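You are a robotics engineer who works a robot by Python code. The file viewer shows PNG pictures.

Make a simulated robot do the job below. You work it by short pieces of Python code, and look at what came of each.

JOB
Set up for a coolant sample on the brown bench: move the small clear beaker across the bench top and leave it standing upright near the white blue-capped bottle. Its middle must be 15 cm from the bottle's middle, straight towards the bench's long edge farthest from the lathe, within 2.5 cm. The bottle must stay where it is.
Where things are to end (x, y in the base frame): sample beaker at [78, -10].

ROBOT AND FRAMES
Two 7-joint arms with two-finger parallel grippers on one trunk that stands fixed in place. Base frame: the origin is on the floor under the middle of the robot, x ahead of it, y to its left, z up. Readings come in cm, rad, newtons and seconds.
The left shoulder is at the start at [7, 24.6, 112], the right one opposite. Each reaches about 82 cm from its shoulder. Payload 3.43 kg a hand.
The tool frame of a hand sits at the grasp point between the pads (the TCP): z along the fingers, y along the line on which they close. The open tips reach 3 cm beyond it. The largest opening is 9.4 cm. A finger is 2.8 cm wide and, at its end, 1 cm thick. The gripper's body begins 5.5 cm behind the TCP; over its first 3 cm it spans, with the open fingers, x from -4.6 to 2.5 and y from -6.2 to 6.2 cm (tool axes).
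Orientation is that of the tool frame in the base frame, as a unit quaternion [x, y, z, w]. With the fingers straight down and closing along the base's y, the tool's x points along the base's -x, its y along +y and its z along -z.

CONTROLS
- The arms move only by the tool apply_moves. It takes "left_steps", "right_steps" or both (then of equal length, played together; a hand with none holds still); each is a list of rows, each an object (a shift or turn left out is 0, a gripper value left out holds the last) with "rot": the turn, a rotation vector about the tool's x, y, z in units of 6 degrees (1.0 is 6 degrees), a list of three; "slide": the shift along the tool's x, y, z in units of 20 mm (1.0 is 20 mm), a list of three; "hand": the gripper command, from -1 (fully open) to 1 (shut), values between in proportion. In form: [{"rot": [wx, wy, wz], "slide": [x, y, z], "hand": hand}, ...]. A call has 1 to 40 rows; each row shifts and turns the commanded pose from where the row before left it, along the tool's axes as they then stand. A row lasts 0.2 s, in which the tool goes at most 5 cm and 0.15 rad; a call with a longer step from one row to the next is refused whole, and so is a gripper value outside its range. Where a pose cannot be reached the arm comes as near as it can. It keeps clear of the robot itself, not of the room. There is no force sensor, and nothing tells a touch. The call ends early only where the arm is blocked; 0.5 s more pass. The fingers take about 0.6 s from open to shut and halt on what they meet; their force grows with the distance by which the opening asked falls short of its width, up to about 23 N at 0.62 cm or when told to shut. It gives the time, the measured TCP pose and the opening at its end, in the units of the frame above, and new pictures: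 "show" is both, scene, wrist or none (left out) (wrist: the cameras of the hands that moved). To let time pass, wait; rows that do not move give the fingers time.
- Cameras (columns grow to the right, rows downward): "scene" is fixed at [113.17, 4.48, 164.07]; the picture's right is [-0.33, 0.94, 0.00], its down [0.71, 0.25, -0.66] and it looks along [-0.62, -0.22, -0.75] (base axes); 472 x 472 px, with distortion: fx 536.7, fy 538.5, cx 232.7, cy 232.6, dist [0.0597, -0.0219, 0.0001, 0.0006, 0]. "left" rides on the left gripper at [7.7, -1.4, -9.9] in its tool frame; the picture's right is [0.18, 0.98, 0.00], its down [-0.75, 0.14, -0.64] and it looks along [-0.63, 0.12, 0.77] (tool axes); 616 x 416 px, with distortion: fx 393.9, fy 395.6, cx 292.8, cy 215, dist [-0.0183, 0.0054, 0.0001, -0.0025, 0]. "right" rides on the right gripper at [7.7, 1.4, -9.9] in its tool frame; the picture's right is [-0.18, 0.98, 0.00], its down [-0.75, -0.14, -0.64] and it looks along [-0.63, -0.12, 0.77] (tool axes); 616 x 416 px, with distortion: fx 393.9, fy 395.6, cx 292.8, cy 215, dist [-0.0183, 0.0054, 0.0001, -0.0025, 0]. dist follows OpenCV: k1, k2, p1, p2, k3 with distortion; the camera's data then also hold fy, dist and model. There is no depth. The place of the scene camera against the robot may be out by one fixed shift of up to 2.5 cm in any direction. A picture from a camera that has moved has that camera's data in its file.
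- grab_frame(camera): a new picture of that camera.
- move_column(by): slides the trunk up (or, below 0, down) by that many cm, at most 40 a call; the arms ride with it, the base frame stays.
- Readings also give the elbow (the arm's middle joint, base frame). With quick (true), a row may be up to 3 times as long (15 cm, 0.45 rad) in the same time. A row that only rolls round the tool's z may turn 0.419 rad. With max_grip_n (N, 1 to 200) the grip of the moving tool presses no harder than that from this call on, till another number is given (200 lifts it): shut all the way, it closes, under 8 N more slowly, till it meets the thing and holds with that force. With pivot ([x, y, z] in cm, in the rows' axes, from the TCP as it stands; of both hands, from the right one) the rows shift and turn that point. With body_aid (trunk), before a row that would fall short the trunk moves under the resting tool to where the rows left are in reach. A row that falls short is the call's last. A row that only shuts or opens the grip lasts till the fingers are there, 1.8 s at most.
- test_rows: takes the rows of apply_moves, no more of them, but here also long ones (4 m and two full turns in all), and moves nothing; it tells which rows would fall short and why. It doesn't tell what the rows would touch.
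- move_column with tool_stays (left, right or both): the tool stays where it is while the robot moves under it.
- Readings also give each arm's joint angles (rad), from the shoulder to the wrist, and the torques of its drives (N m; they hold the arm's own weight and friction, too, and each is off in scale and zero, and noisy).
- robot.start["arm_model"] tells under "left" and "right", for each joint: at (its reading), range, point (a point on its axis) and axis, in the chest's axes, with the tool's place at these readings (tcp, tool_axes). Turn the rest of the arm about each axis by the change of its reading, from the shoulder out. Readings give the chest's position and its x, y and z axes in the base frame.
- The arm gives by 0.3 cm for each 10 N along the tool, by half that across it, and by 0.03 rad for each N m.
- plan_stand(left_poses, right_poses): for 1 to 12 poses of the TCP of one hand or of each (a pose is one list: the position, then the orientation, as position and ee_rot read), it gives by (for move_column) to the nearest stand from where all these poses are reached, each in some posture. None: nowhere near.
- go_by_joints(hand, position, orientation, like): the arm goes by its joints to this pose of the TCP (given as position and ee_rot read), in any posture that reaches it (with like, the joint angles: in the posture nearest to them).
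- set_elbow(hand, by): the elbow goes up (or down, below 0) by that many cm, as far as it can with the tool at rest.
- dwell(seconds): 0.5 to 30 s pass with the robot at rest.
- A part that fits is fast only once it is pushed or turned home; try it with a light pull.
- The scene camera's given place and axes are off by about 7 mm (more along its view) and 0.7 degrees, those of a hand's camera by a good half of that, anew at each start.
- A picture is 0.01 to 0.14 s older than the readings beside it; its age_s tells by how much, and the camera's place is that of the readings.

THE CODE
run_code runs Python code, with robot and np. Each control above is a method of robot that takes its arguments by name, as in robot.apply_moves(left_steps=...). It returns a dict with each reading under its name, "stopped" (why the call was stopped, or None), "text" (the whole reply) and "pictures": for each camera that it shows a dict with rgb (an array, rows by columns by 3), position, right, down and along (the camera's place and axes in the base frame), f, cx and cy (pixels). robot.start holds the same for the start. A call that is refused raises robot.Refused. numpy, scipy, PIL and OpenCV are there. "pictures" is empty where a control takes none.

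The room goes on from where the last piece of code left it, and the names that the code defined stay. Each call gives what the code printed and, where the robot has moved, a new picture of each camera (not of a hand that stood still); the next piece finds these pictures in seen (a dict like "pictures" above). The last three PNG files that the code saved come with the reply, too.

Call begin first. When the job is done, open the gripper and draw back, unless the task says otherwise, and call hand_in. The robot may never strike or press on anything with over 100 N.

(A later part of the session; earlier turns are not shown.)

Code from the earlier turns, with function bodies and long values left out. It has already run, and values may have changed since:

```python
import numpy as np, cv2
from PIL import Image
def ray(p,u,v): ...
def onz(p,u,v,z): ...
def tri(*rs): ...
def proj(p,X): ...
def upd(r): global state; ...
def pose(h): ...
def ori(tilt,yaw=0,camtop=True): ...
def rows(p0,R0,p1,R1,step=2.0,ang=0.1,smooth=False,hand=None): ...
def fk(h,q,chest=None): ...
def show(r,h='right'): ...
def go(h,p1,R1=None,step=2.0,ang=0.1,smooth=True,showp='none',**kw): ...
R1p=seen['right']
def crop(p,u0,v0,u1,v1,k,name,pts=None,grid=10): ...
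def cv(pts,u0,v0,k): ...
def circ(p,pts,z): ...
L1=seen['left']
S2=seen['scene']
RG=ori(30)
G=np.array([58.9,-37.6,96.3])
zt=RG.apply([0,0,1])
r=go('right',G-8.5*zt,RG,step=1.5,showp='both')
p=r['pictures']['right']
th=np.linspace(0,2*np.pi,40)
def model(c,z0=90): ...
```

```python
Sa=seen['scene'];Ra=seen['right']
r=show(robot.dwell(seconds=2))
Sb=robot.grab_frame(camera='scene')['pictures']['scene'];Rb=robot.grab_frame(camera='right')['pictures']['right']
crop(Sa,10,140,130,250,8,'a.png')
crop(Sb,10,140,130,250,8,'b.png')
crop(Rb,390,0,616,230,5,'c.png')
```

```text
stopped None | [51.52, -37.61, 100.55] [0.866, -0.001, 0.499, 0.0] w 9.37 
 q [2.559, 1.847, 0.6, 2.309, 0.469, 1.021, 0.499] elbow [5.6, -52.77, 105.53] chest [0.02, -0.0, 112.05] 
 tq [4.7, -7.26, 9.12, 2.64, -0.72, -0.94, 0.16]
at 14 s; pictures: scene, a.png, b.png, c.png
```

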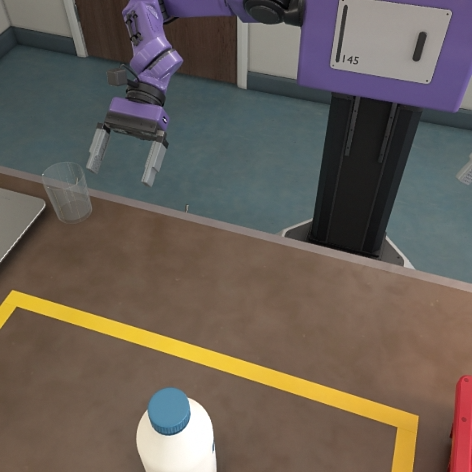

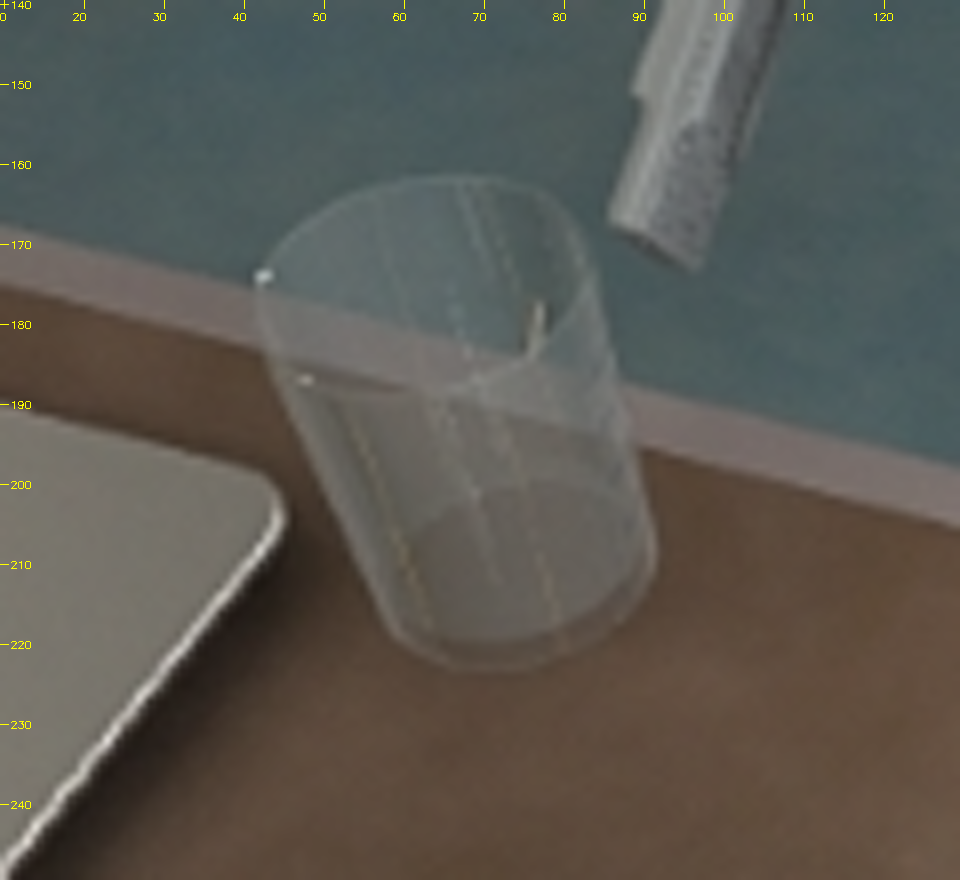

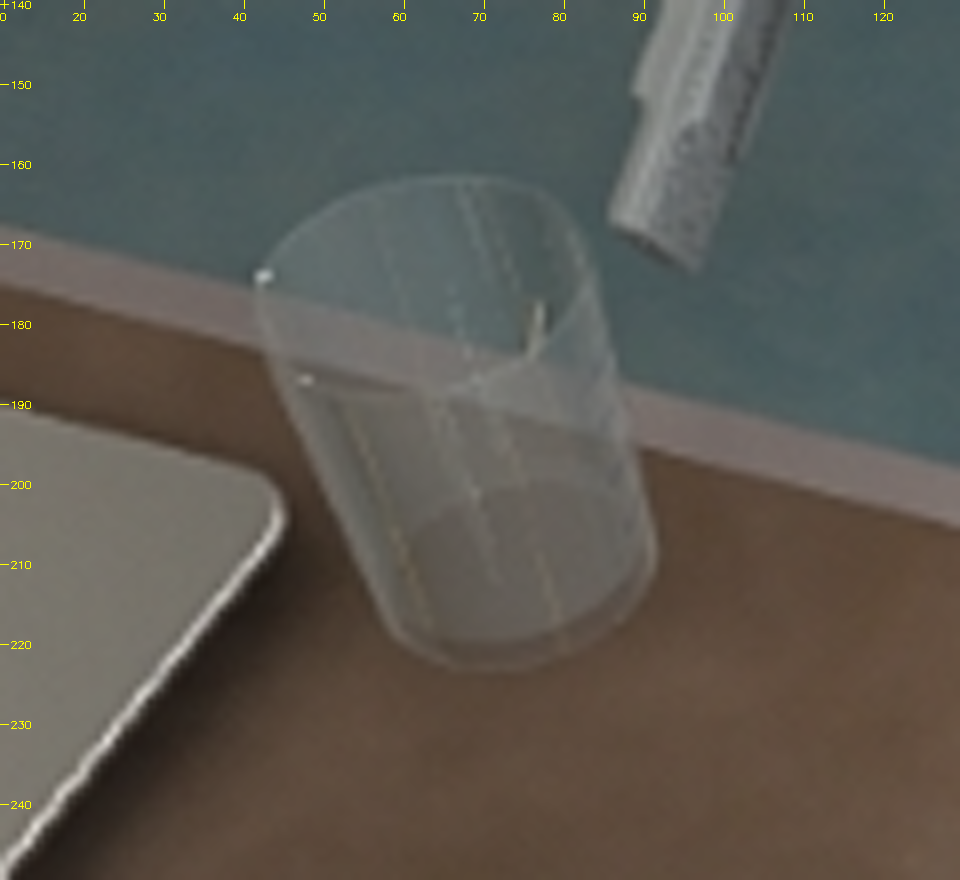

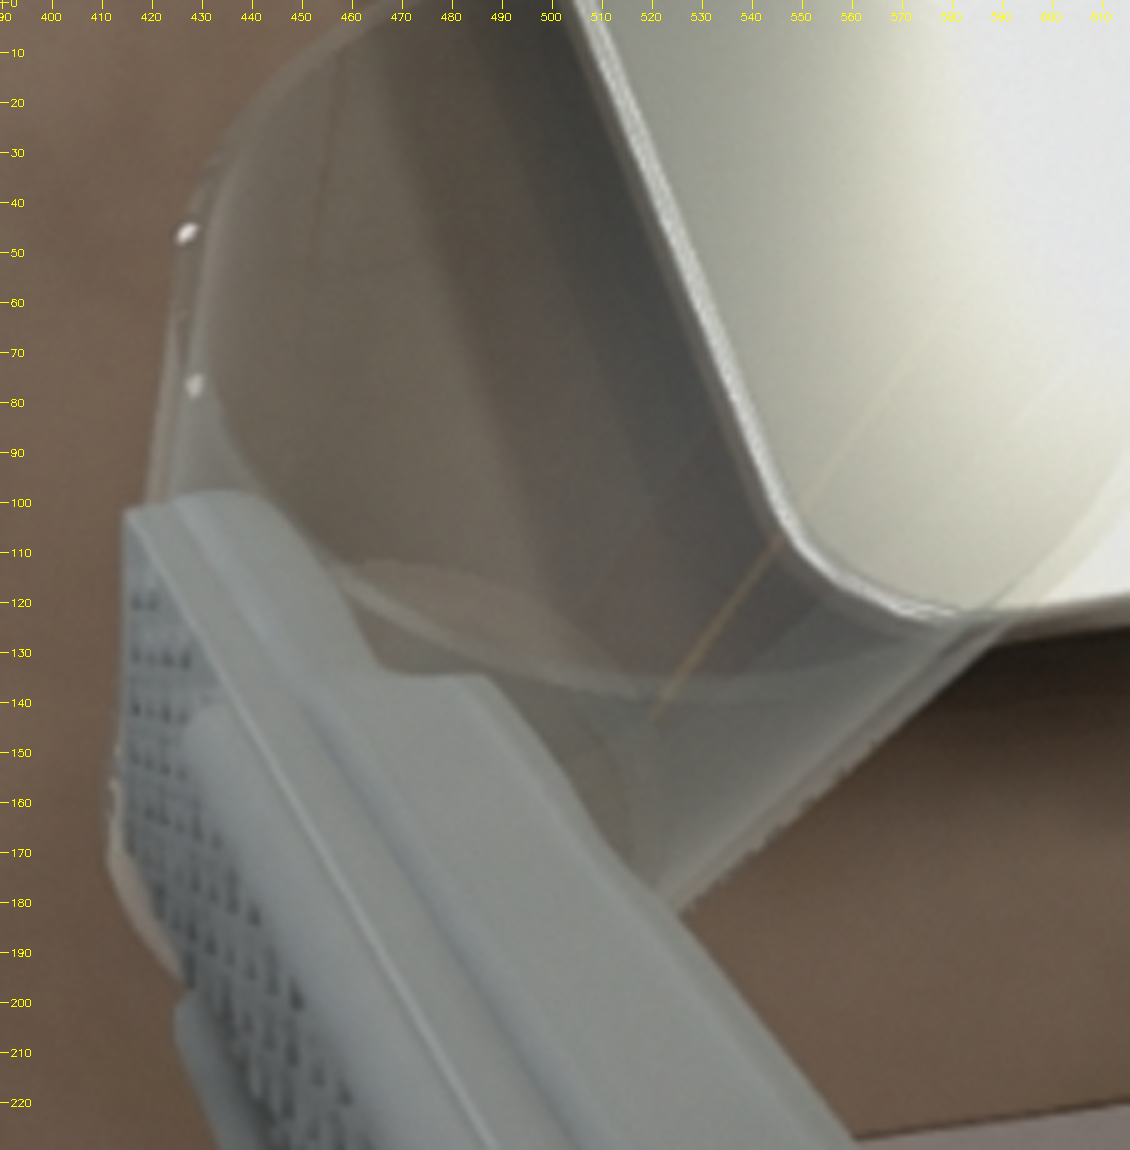

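```python
rimS2=cv([(450,174),(350,197),(285,245),(256,300),(305,383),(390,395),(480,382),(560,330),(592,270),(560,200)],10,140,8)
botS2=cv([(490,674),(420,660),(388,625),(580,652),(640,602),(658,550)],10,140,8)
print(circ(Sb,rimS2,99.5),circ(Sb,botS2,90.5))
rimR2=cv([(380,3),(280,72),(205,175),(178,290),(195,400),(370,605),(520,675),(660,700),(830,690),(990,620),(1100,510)],390,0,5)
print(circ(Rb,rimR2,99))
r=go('right',[47.5,-37.6,105],RG,step=1.5)
r=go('right',[47.5,-46.5,105],RG,step=1.5)
```

```text
(array([ 56.65, -47.13,   3.6 ]), 0.05) (array([ 56.81, -47.02,   3.2 ]), 0.04)
(array([ 56.6 , -46.62,   3.48]), 0.027)
stopped None | [47.41, -37.49, 104.93] [0.866, -0.001, 0.499, 0.0] w 9.37 
 q [2.515, 1.986, 0.836, 2.44, 0.562, 1.223, 0.291] elbow [2.84, -51.84, 102.78] chest [0.02, -0.0, 112.05] 
 tq [3.94, -7.29, 8.19, 2.41, -0.67, -0.92, 0.2]
stopped None | [47.51, -46.55, 104.95] [0.866, -0.001, 0.499, 0.0] w 9.37 
 q [2.491, 2.103, 0.965, 2.243, 0.812, 1.157, -0.059] elbow [0.42, -50.95, 100.98] chest [0.02, -0.0, 112.05] 
 tq [2.93, -7.66, 8.69, 3.15, -0.48, -0.98, 0.12]
at 18 s; pictures: scene, right
```

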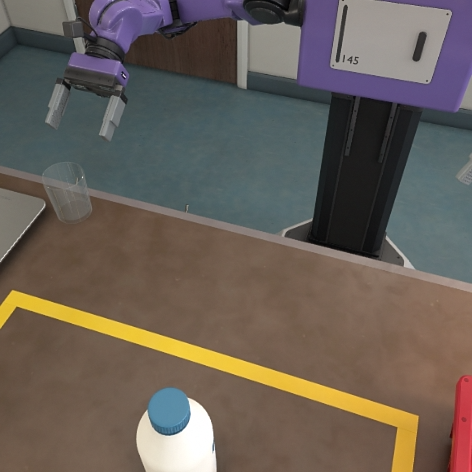

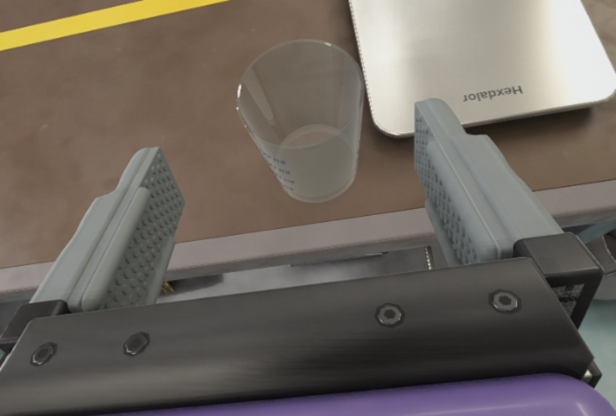

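```python
R3=seen['right']
crop(R3,220,20,450,220,5,'a.png',pts=proj(R3,model([56.6,-46.65])))
print('scale corner',tri(ray(R3,384,131),ray(R1p,498,112),ray(Rb,553,113)))
print('scale corner w scene',tri(ray(R3,384,131),ray(Sb,44.5,201)))
print('letter H',tri(ray(R3,466,97),ray(R1p,583,79)))
```

```text
scale corner (array([ 58.38744   , -52.20200897,  90.47572415]), [0.27, 0.12, 0.36])
scale corner w scene (array([ 57.41509747, -52.20772353,  91.92685463]), [0.31, 0.31])
letter H (array([ 59.31479227, -58.21709952,  91.34089432]), [0.08, 0.08])
at 18 s; pictures: a.png
```

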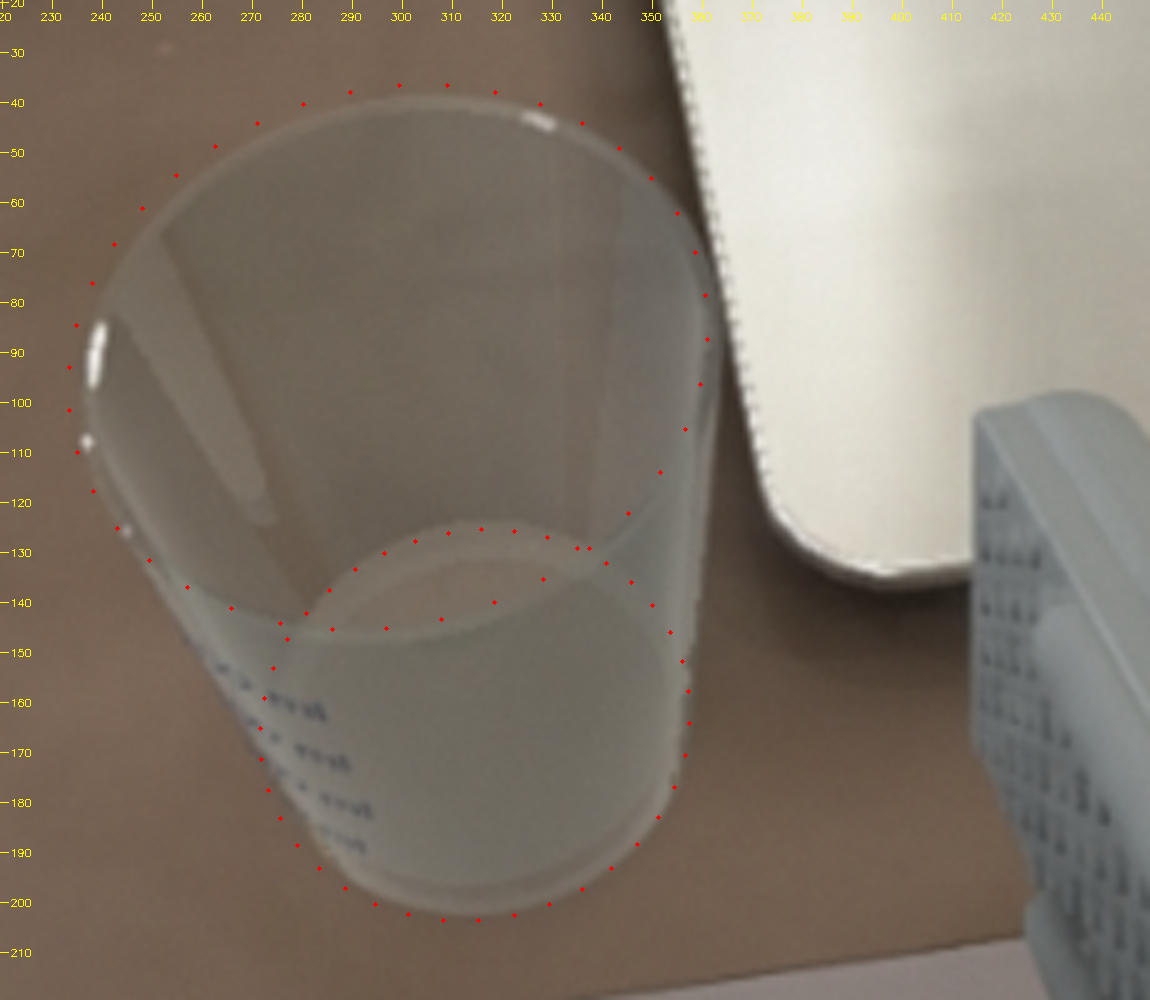

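```python
G=np.array([56.6,-46.75,96.4])
r=go('right',G-7.5*zt,RG,step=1.2,showp='both')
p=r['pictures']['right']
crop(p,130,0,480,300,3,'a.png',pts=proj(p,model(G)),grid=20)
```

```text
stopped None | [50.32, -46.74, 100.26] [0.864, 0.006, 0.503, 0.0] w 9.37 
 q [2.513, 2.075, 0.78, 2.162, 0.766, 0.967, 0.012] elbow [1.39, -51.17, 100.83] chest [0.02, -0.0, 112.05] 
 tq [3.52, -7.81, 9.1, 3.89, -0.37, -1.17, 0.11]
at 20 s; pictures: scene, right, a.png
```

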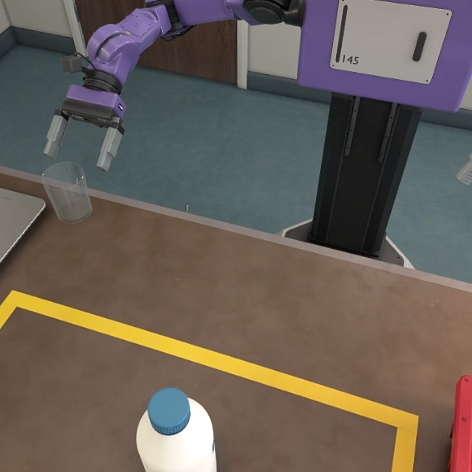

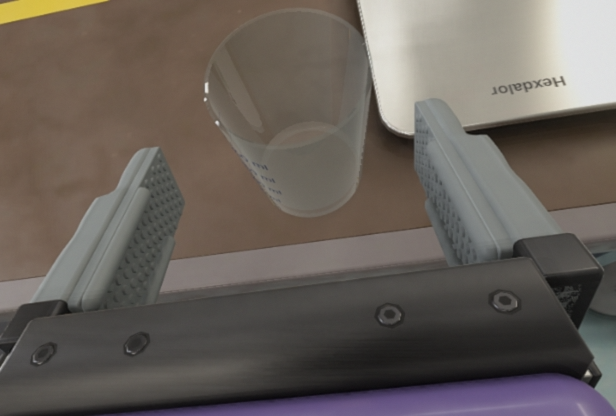

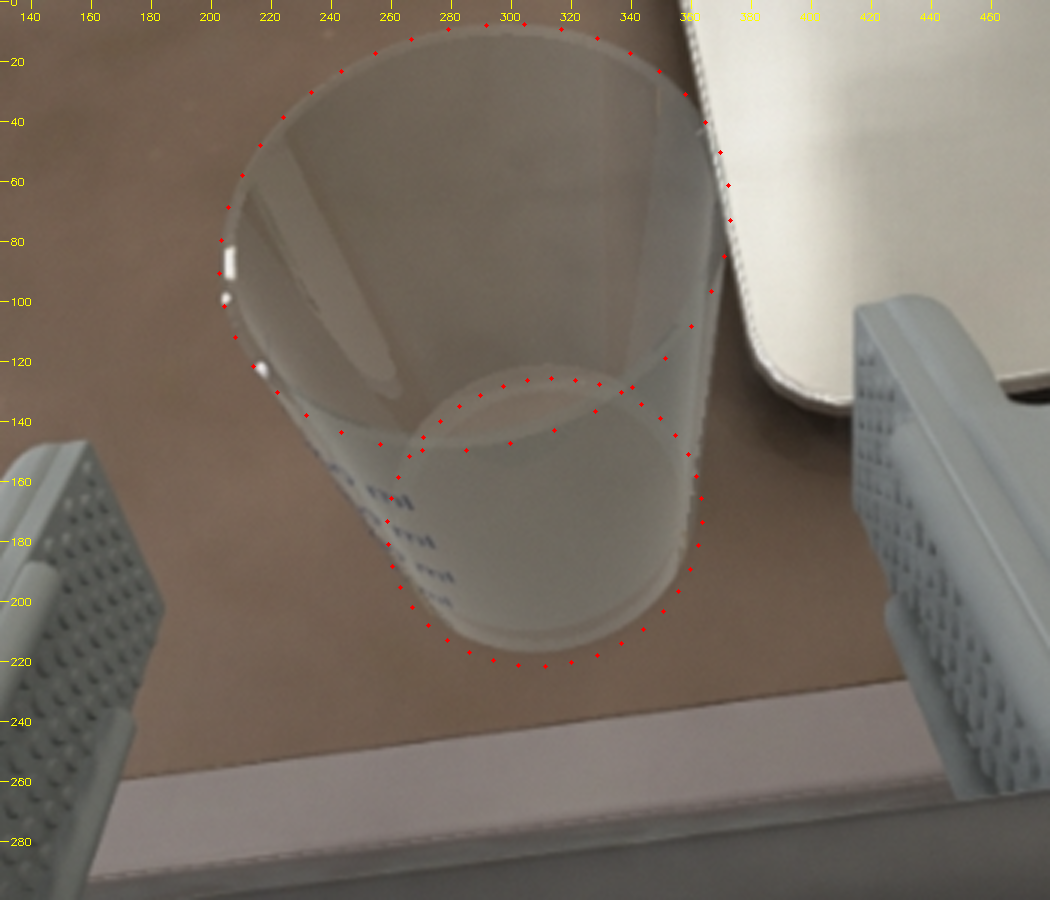

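```python
G=np.array([56.6,-46.72,96.4])
r=go('right',G,RG,step=1.0,showp='both')
p=r['pictures']['right']
crop(p,100,0,520,300,2,'a.png',pts=proj(p,model(G)),grid=20)
crop(r['pictures']['scene'],0,90,160,250,6,'b.png')
```

```text
stopped None | [56.5, -46.88, 96.42] [0.867, -0.001, 0.498, -0.001] w 9.37 
 q [2.62, 1.766, 0.445, 1.943, 0.749, 0.67, 0.368] elbow [7.29, -53.01, 107.09] chest [-0.04, -0.0, 112.08] 
 tq [5.92, -9.44, 10.24, 2.86, -0.59, -1.1, 0.2]
at 23 s; pictures: scene, right, a.png, b.png
```

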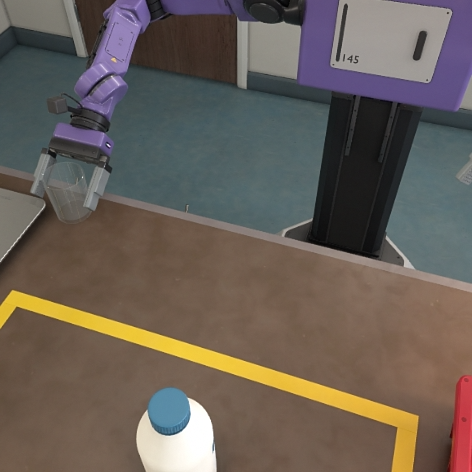

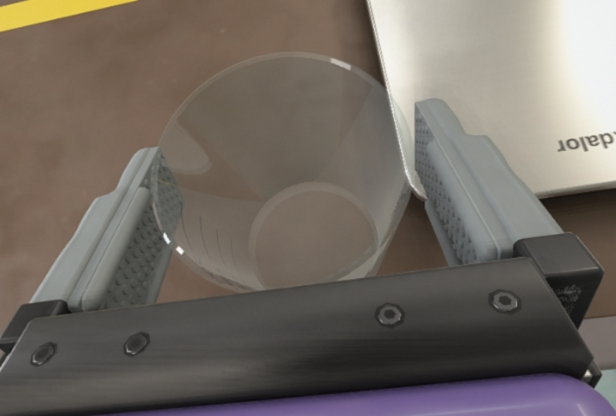

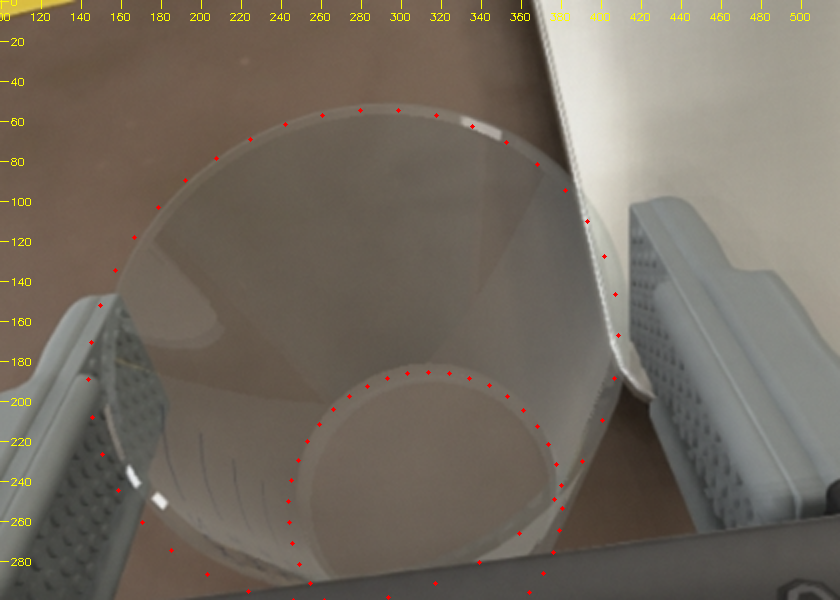

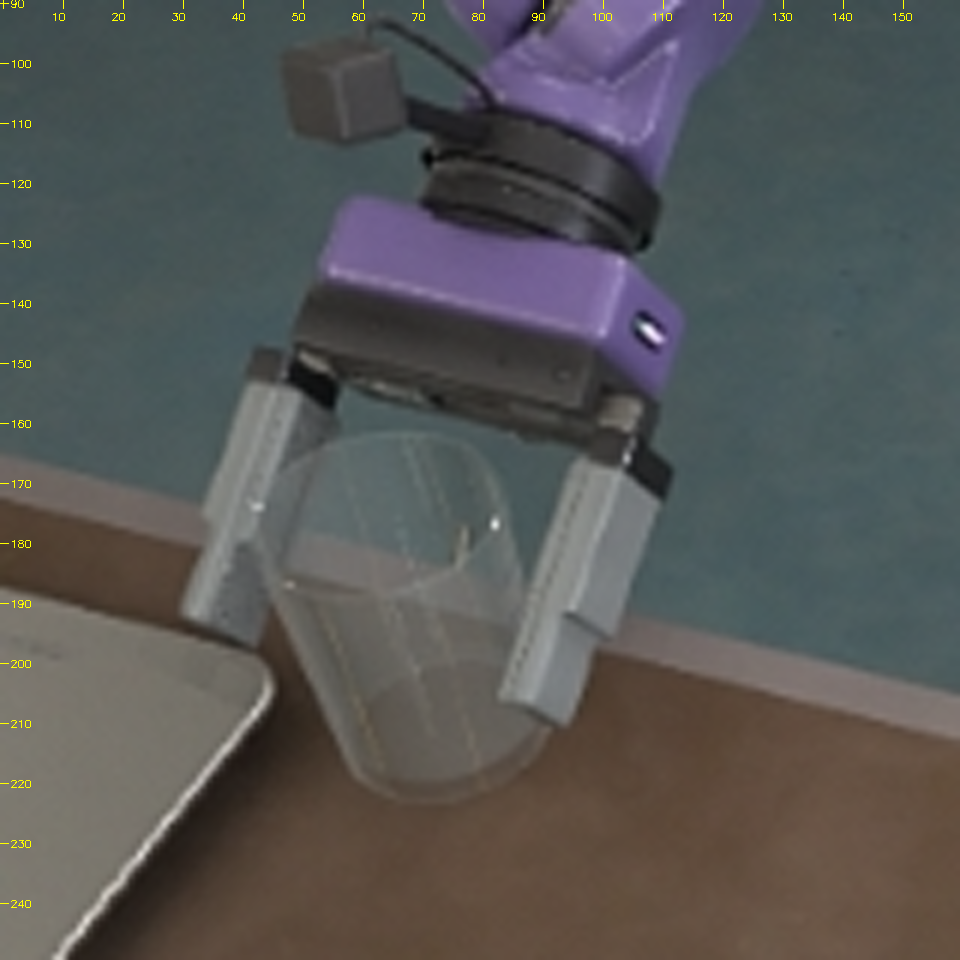

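```python
r=show(robot.apply_moves(right_steps=[{'hand':1}]+[{}]*4,max_grip_n=7.5,show='both'))
print(r['text'])
Rg=r['pictures']['right']
```

```text
stopped None | [56.53, -46.84, 96.41] [0.867, -0.001, 0.498, -0.001] w 7.4 
 q [2.62, 1.765, 0.442, 1.943, 0.749, 0.668, 0.372] elbow [7.36, -53.54, 107.07] chest [-0.03, -0.0, 112.07] 
 tq [5.42, -9.13, 10.28, 2.71, -0.47, -0.89, 0.13]
clock: 25.5
left_position: [55.98, 20.0, 115.88]
left_ee_rot: [0.338, 0.882, -0.116, 0.307]
left_gripper_width: 9.41
left_joint angles: [2.709, 0.813, 0.663, 1.759, -0.506, -1.014, 0.08]
left_joint torques: [12.39, -3.89, 7.86, -5.07, 0.22, 0.54, 0.2]
left_elbow: [18.08, 44.32, 130.58]
right_position: [56.53, -46.84, 96.41]
right_ee_rot: [0.867, -0.001, 0.498, -0.001]
right_gripper_width: 7.4
right_joint angles: [2.62, 1.765, 0.442, 1.943, 0.749, 0.668, 0.372]
right_joint torques: [5.42, -9.13, 10.28, 2.71, -0.47, -0.89, 0.13]
right_elbow: [7.36, -53.54, 107.07]
right joints allow a turn about the tool's z of: [2.967, -3.491]
trunk travel left (down, up): [-70.0, 14.0]
chest position: [-0.03, -0.0, 112.07]
chest axes: [[1.0, 0.0, -0.0001], [0.0, 1.0, 0.0001], [0.0001, -0.0001, 1.0]]
at 26 s; pictures: scene, right
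```

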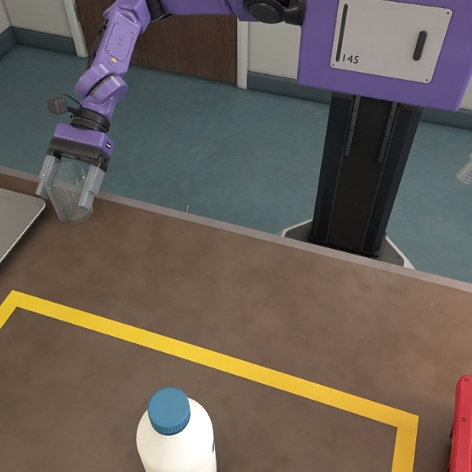

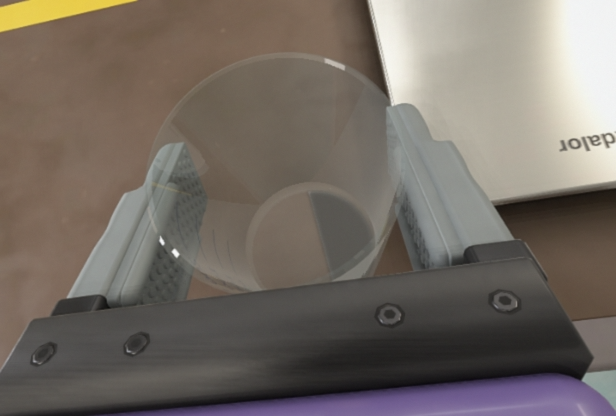

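```python
r=show(robot.dwell(seconds=0.7))
pg,Rgq=pose('right')
r=go('right',pg+[0,0,6],RG,step=1.0,showp='both')
Rl=r['pictures']['right']
crop(r['pictures']['scene'],0,70,160,250,6,'b.png')
Image.fromarray(np.vstack([Rg['rgb'][:320],Rl['rgb'][:320]])).resize((1232,1280),Image.LANCZOS).save('a.png')
```

```text
stopped None | [56.53, -46.84, 96.41] [0.867, -0.001, 0.498, -0.001] w 7.4 
 q [2.62, 1.765, 0.442, 1.943, 0.749, 0.668, 0.372] elbow [7.36, -53.54, 107.07] chest [-0.03, -0.0, 112.07] 
 tq [5.43, -9.11, 10.19, 2.69, -0.48, -0.88, 0.13]
stopped None | [56.49, -46.66, 102.32] [0.867, -0.001, 0.498, -0.001] w 7.4 
 q [2.632, 1.749, 0.595, 1.963, 0.85, 0.834, 0.234] elbow [7.34, -53.2, 107.91] chest [-0.02, -0.0, 112.07] 
 tq [6.15, -9.73, 11.12, 1.59, -0.46, -1.0, 0.11]
at 28 s; pictures: scene, right, b.png, a.png
```

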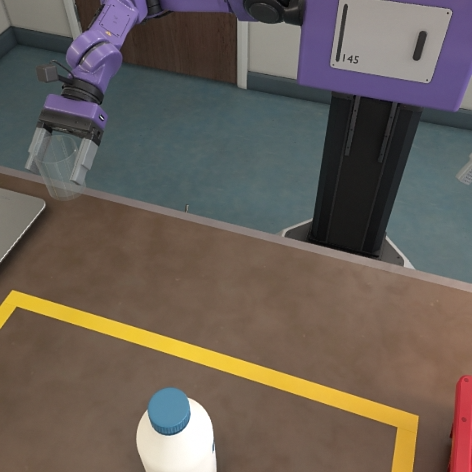

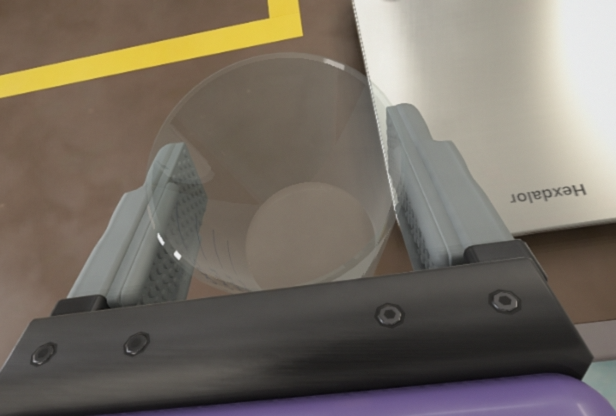

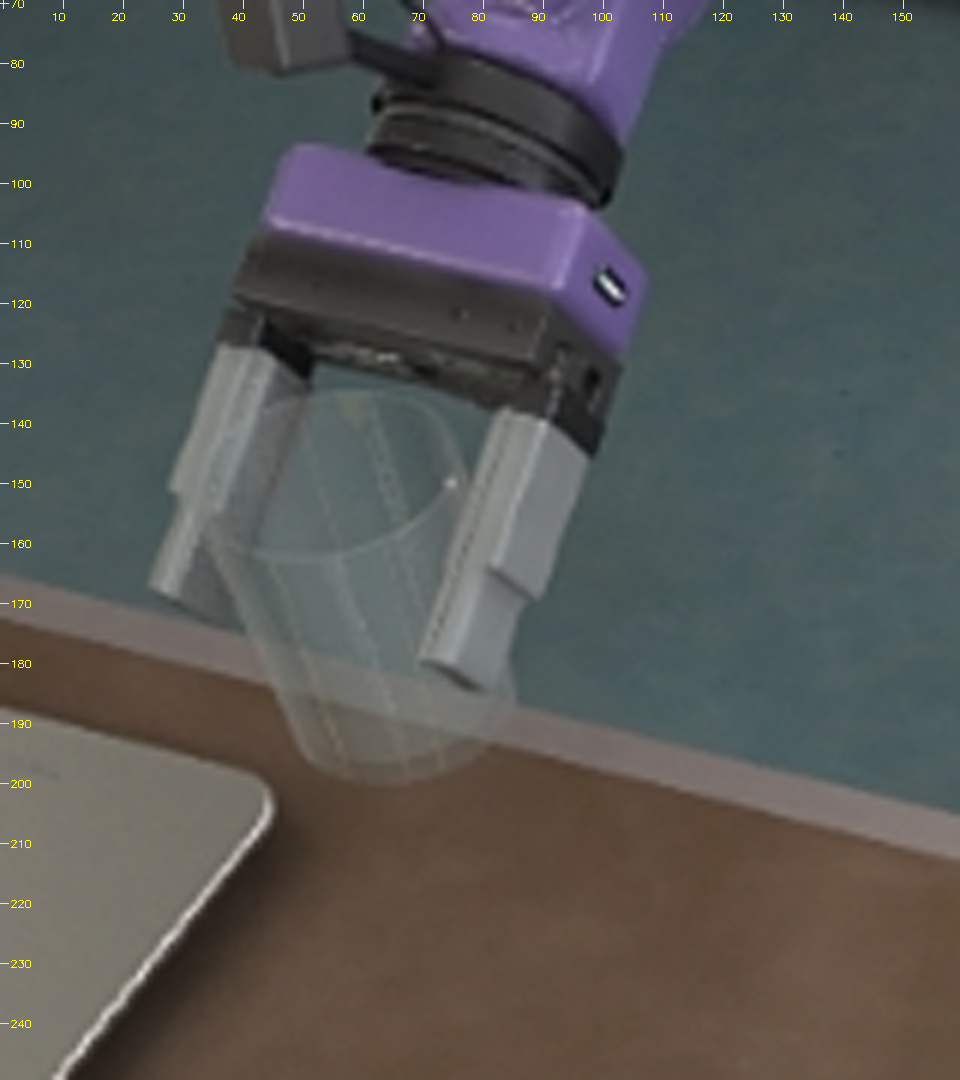

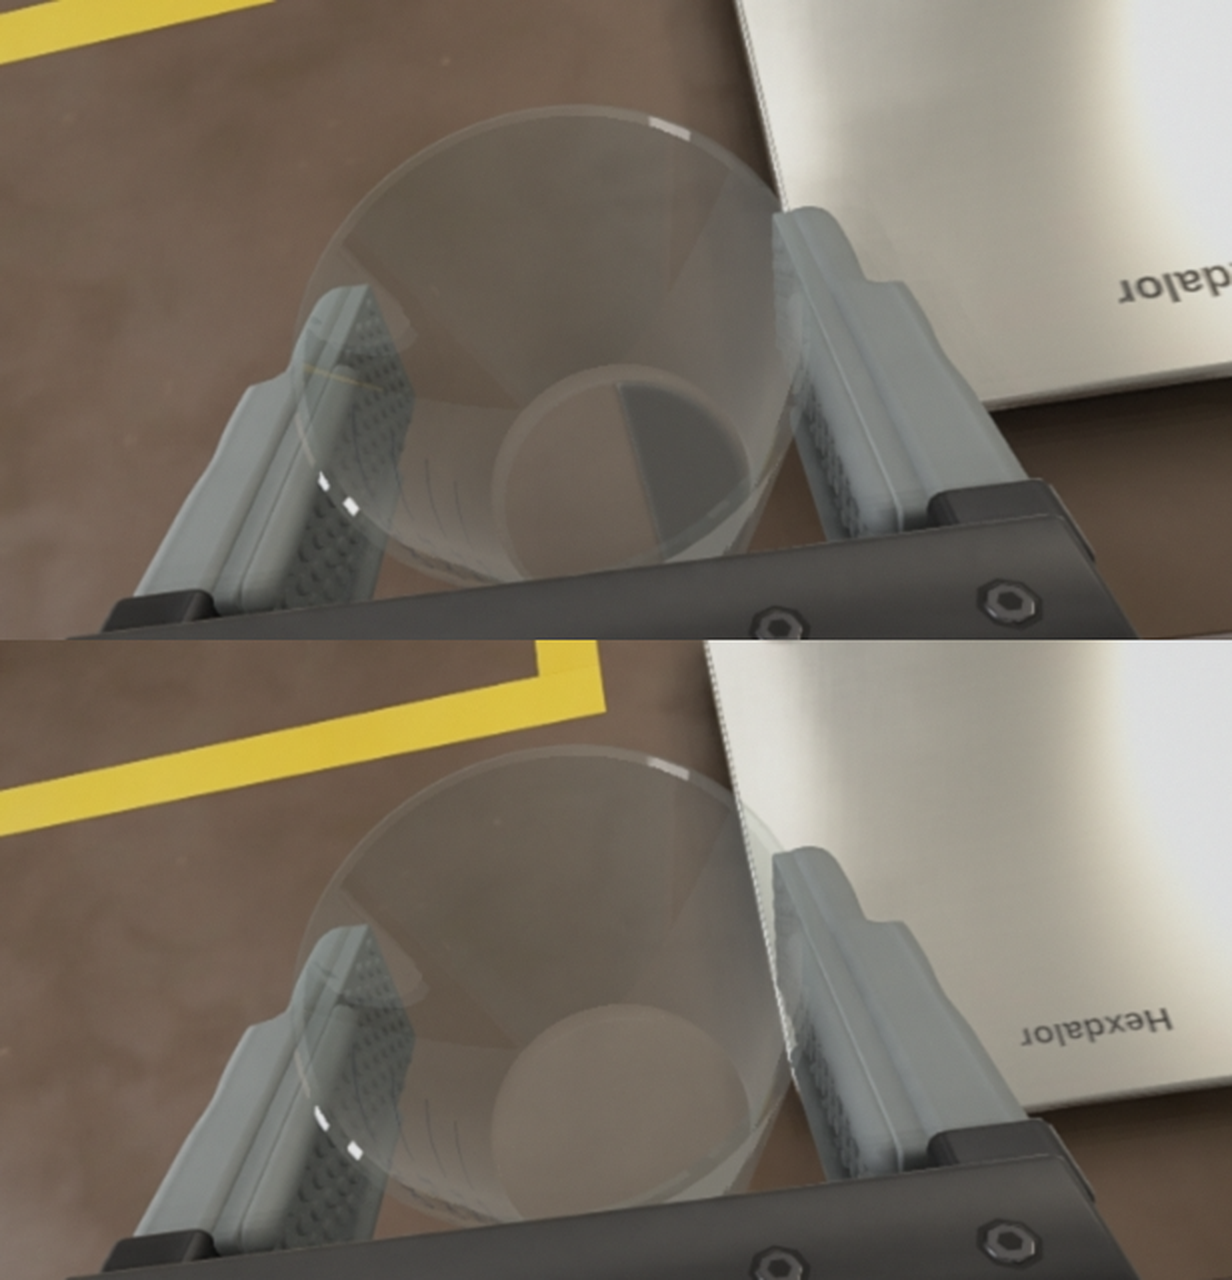

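```python
r=go('right',[68,-22,102.4],RG,step=1.8,showp='none')
```

```text
stopped None | [67.98, -22.07, 102.45] [0.865, -0.001, 0.502, 0.002] w 7.4 
 q [2.164, 0.723, 0.808, 1.751, 0.536, 0.831, 1.353] elbow [27.61, -42.28, 123.34] chest [-0.02, -0.0, 112.07] 
 tq [11.05, -2.43, 9.62, -5.38, -0.79, -0.29, 0.1]
at 33 s; pictures: scene, right
```

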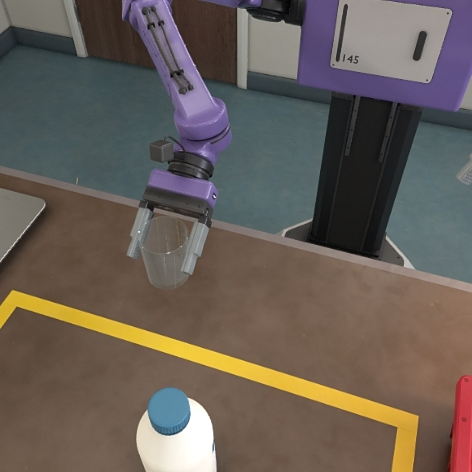

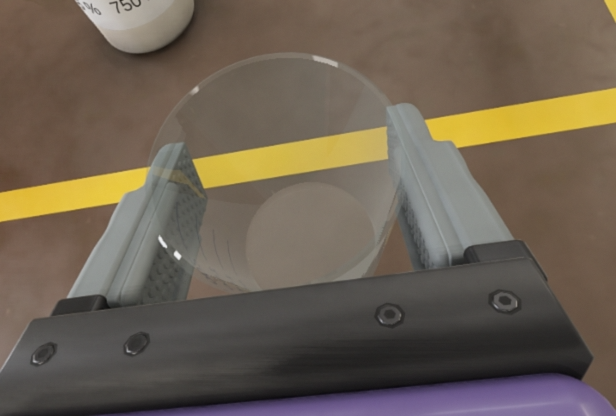

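```python
R4=seen['right']
r=go('right',[77.9,-9.9,101.5],RG,step=1.5,showp='both')
R5=r['pictures']['right'];L2=robot.grab_frame(camera='left')['pictures']['left']
def ring(c,rad,z): return np.c_[c[0]+rad*np.cos(th),c[1]+rad*np.sin(th),np.full(40,z)]
crop(R4,50,0,230,90,6,'a.png',pts=proj(R4,ring([92.9,-9.6],4.0,90.5)))
crop(R5,150,0,420,130,4,'b.png',pts=proj(R5,ring([92.9,-9.6],4.0,90.5)))
Image.fromarray(L2['rgb'][::-1,::-1]).resize((1232,832),Image.LANCZOS).save('c.png')
```

```text
stopped None | [78.09, -9.88, 101.37] [0.864, -0.001, 0.503, 0.002] w 7.4 
 q [1.89, 0.215, 0.946, 1.091, 0.808, 0.773, 1.204] elbow [34.78, -28.49, 119.58] chest [-0.02, 0.02, 112.07] 
 tq [13.66, 0.03, 7.35, -7.04, -0.78, -0.6, 0.12]
at 37 s; pictures: scene, right, a.png, b.png, c.png
```

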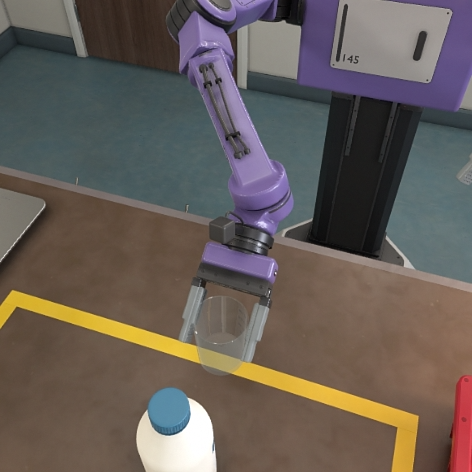

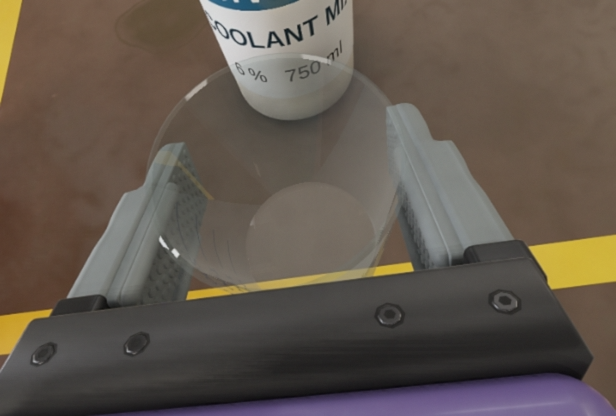

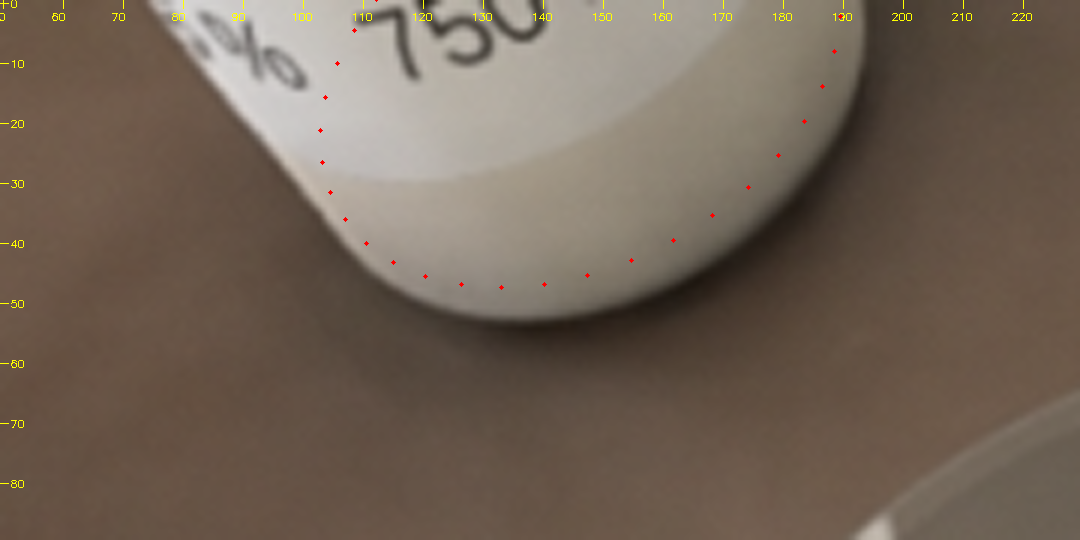

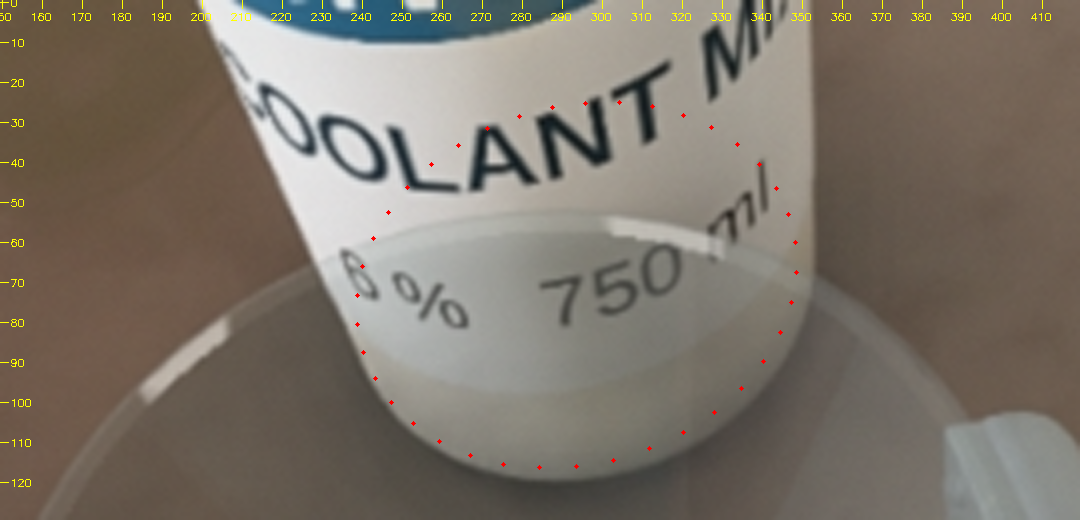

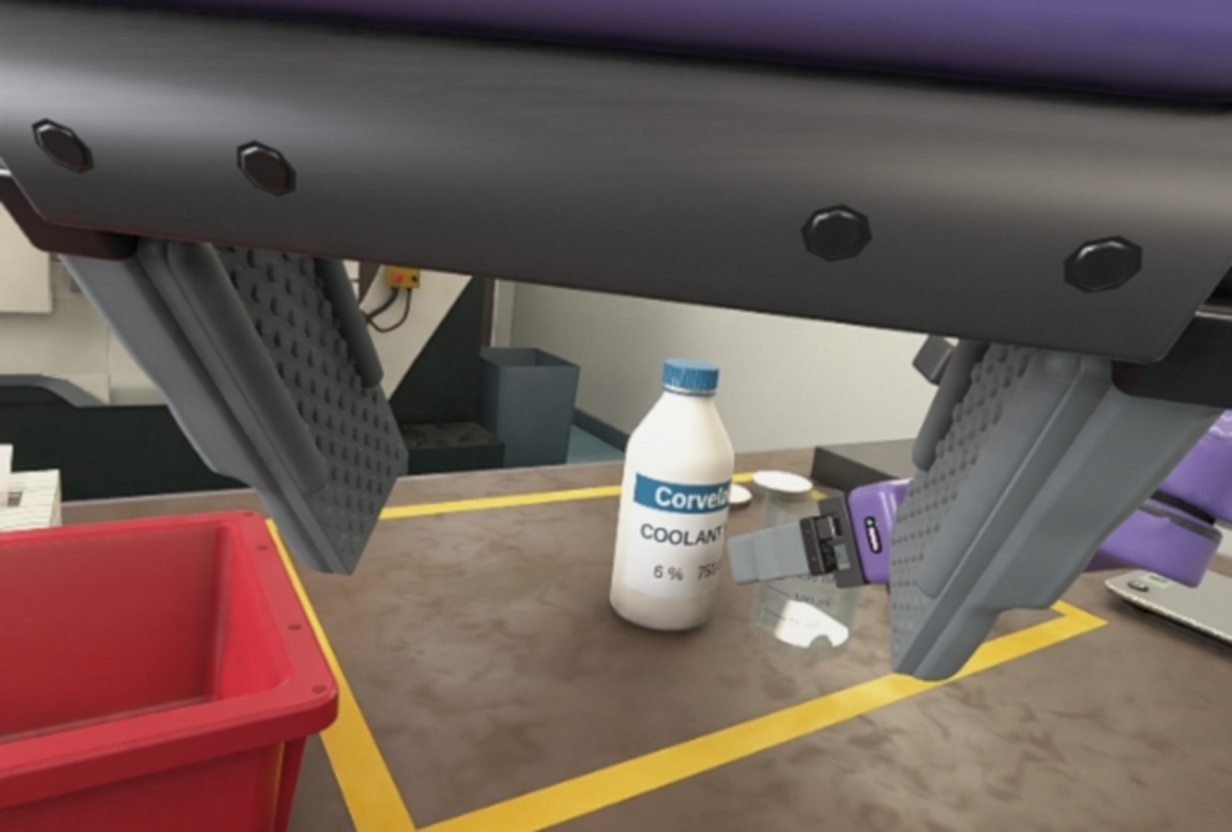

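```python
r=go('right',[77.8,-9.85,97.4],RG,step=0.8)
r=show(robot.dwell(seconds=0.5))
r=go('right',[77.8,-9.85,96.35],RG,step=0.3,showp='both')
R6=r['pictures']['right'];L3=robot.grab_frame(camera='left')['pictures']['left']
Image.fromarray(np.vstack([Rg['rgb'][:320],R6['rgb'][:320]])).resize((1232,1280),Image.LANCZOS).save('a.png')
Image.fromarray(L3['rgb'][40:250,130:340][::-1,::-1]).resize((1050,1050),Image.LANCZOS).save('c.png')
```

```text
stopped None | [77.7, -9.82, 97.56] [0.867, 0.002, 0.498, -0.003] w 7.4 
 q [1.827, 0.213, 0.934, 1.096, 0.724, 0.747, 1.293] elbow [35.32, -28.59, 117.96] chest [-0.01, 0.02, 112.07] 
 tq [13.78, 0.56, 7.0, -5.87, -0.87, -0.32, 0.2]
stopped None | [77.69, -9.84, 97.54] [0.868, 0.003, 0.497, -0.003] w 7.4 
 q [1.827, 0.213, 0.934, 1.096, 0.726, 0.747, 1.293] elbow [35.32, -28.59, 117.96] chest [-0.01, 0.02, 112.07] 
 tq [14.01, 0.51, 7.17, -6.29, -0.77, -0.41, 0.12]
stopped None | [77.68, -9.82, 96.31] [0.866, -0.002, 0.5, -0.001] w 7.4 
 q [1.801, 0.206, 0.929, 1.08, 0.684, 0.744, 1.335] elbow [35.52, -28.26, 117.26] chest [-0.02, 0.02, 112.07] 
 tq [13.74, -0.2, 7.07, -6.62, -0.89, -0.47, 0.2]
at 41 s; pictures: scene, right, a.png, c.png
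```

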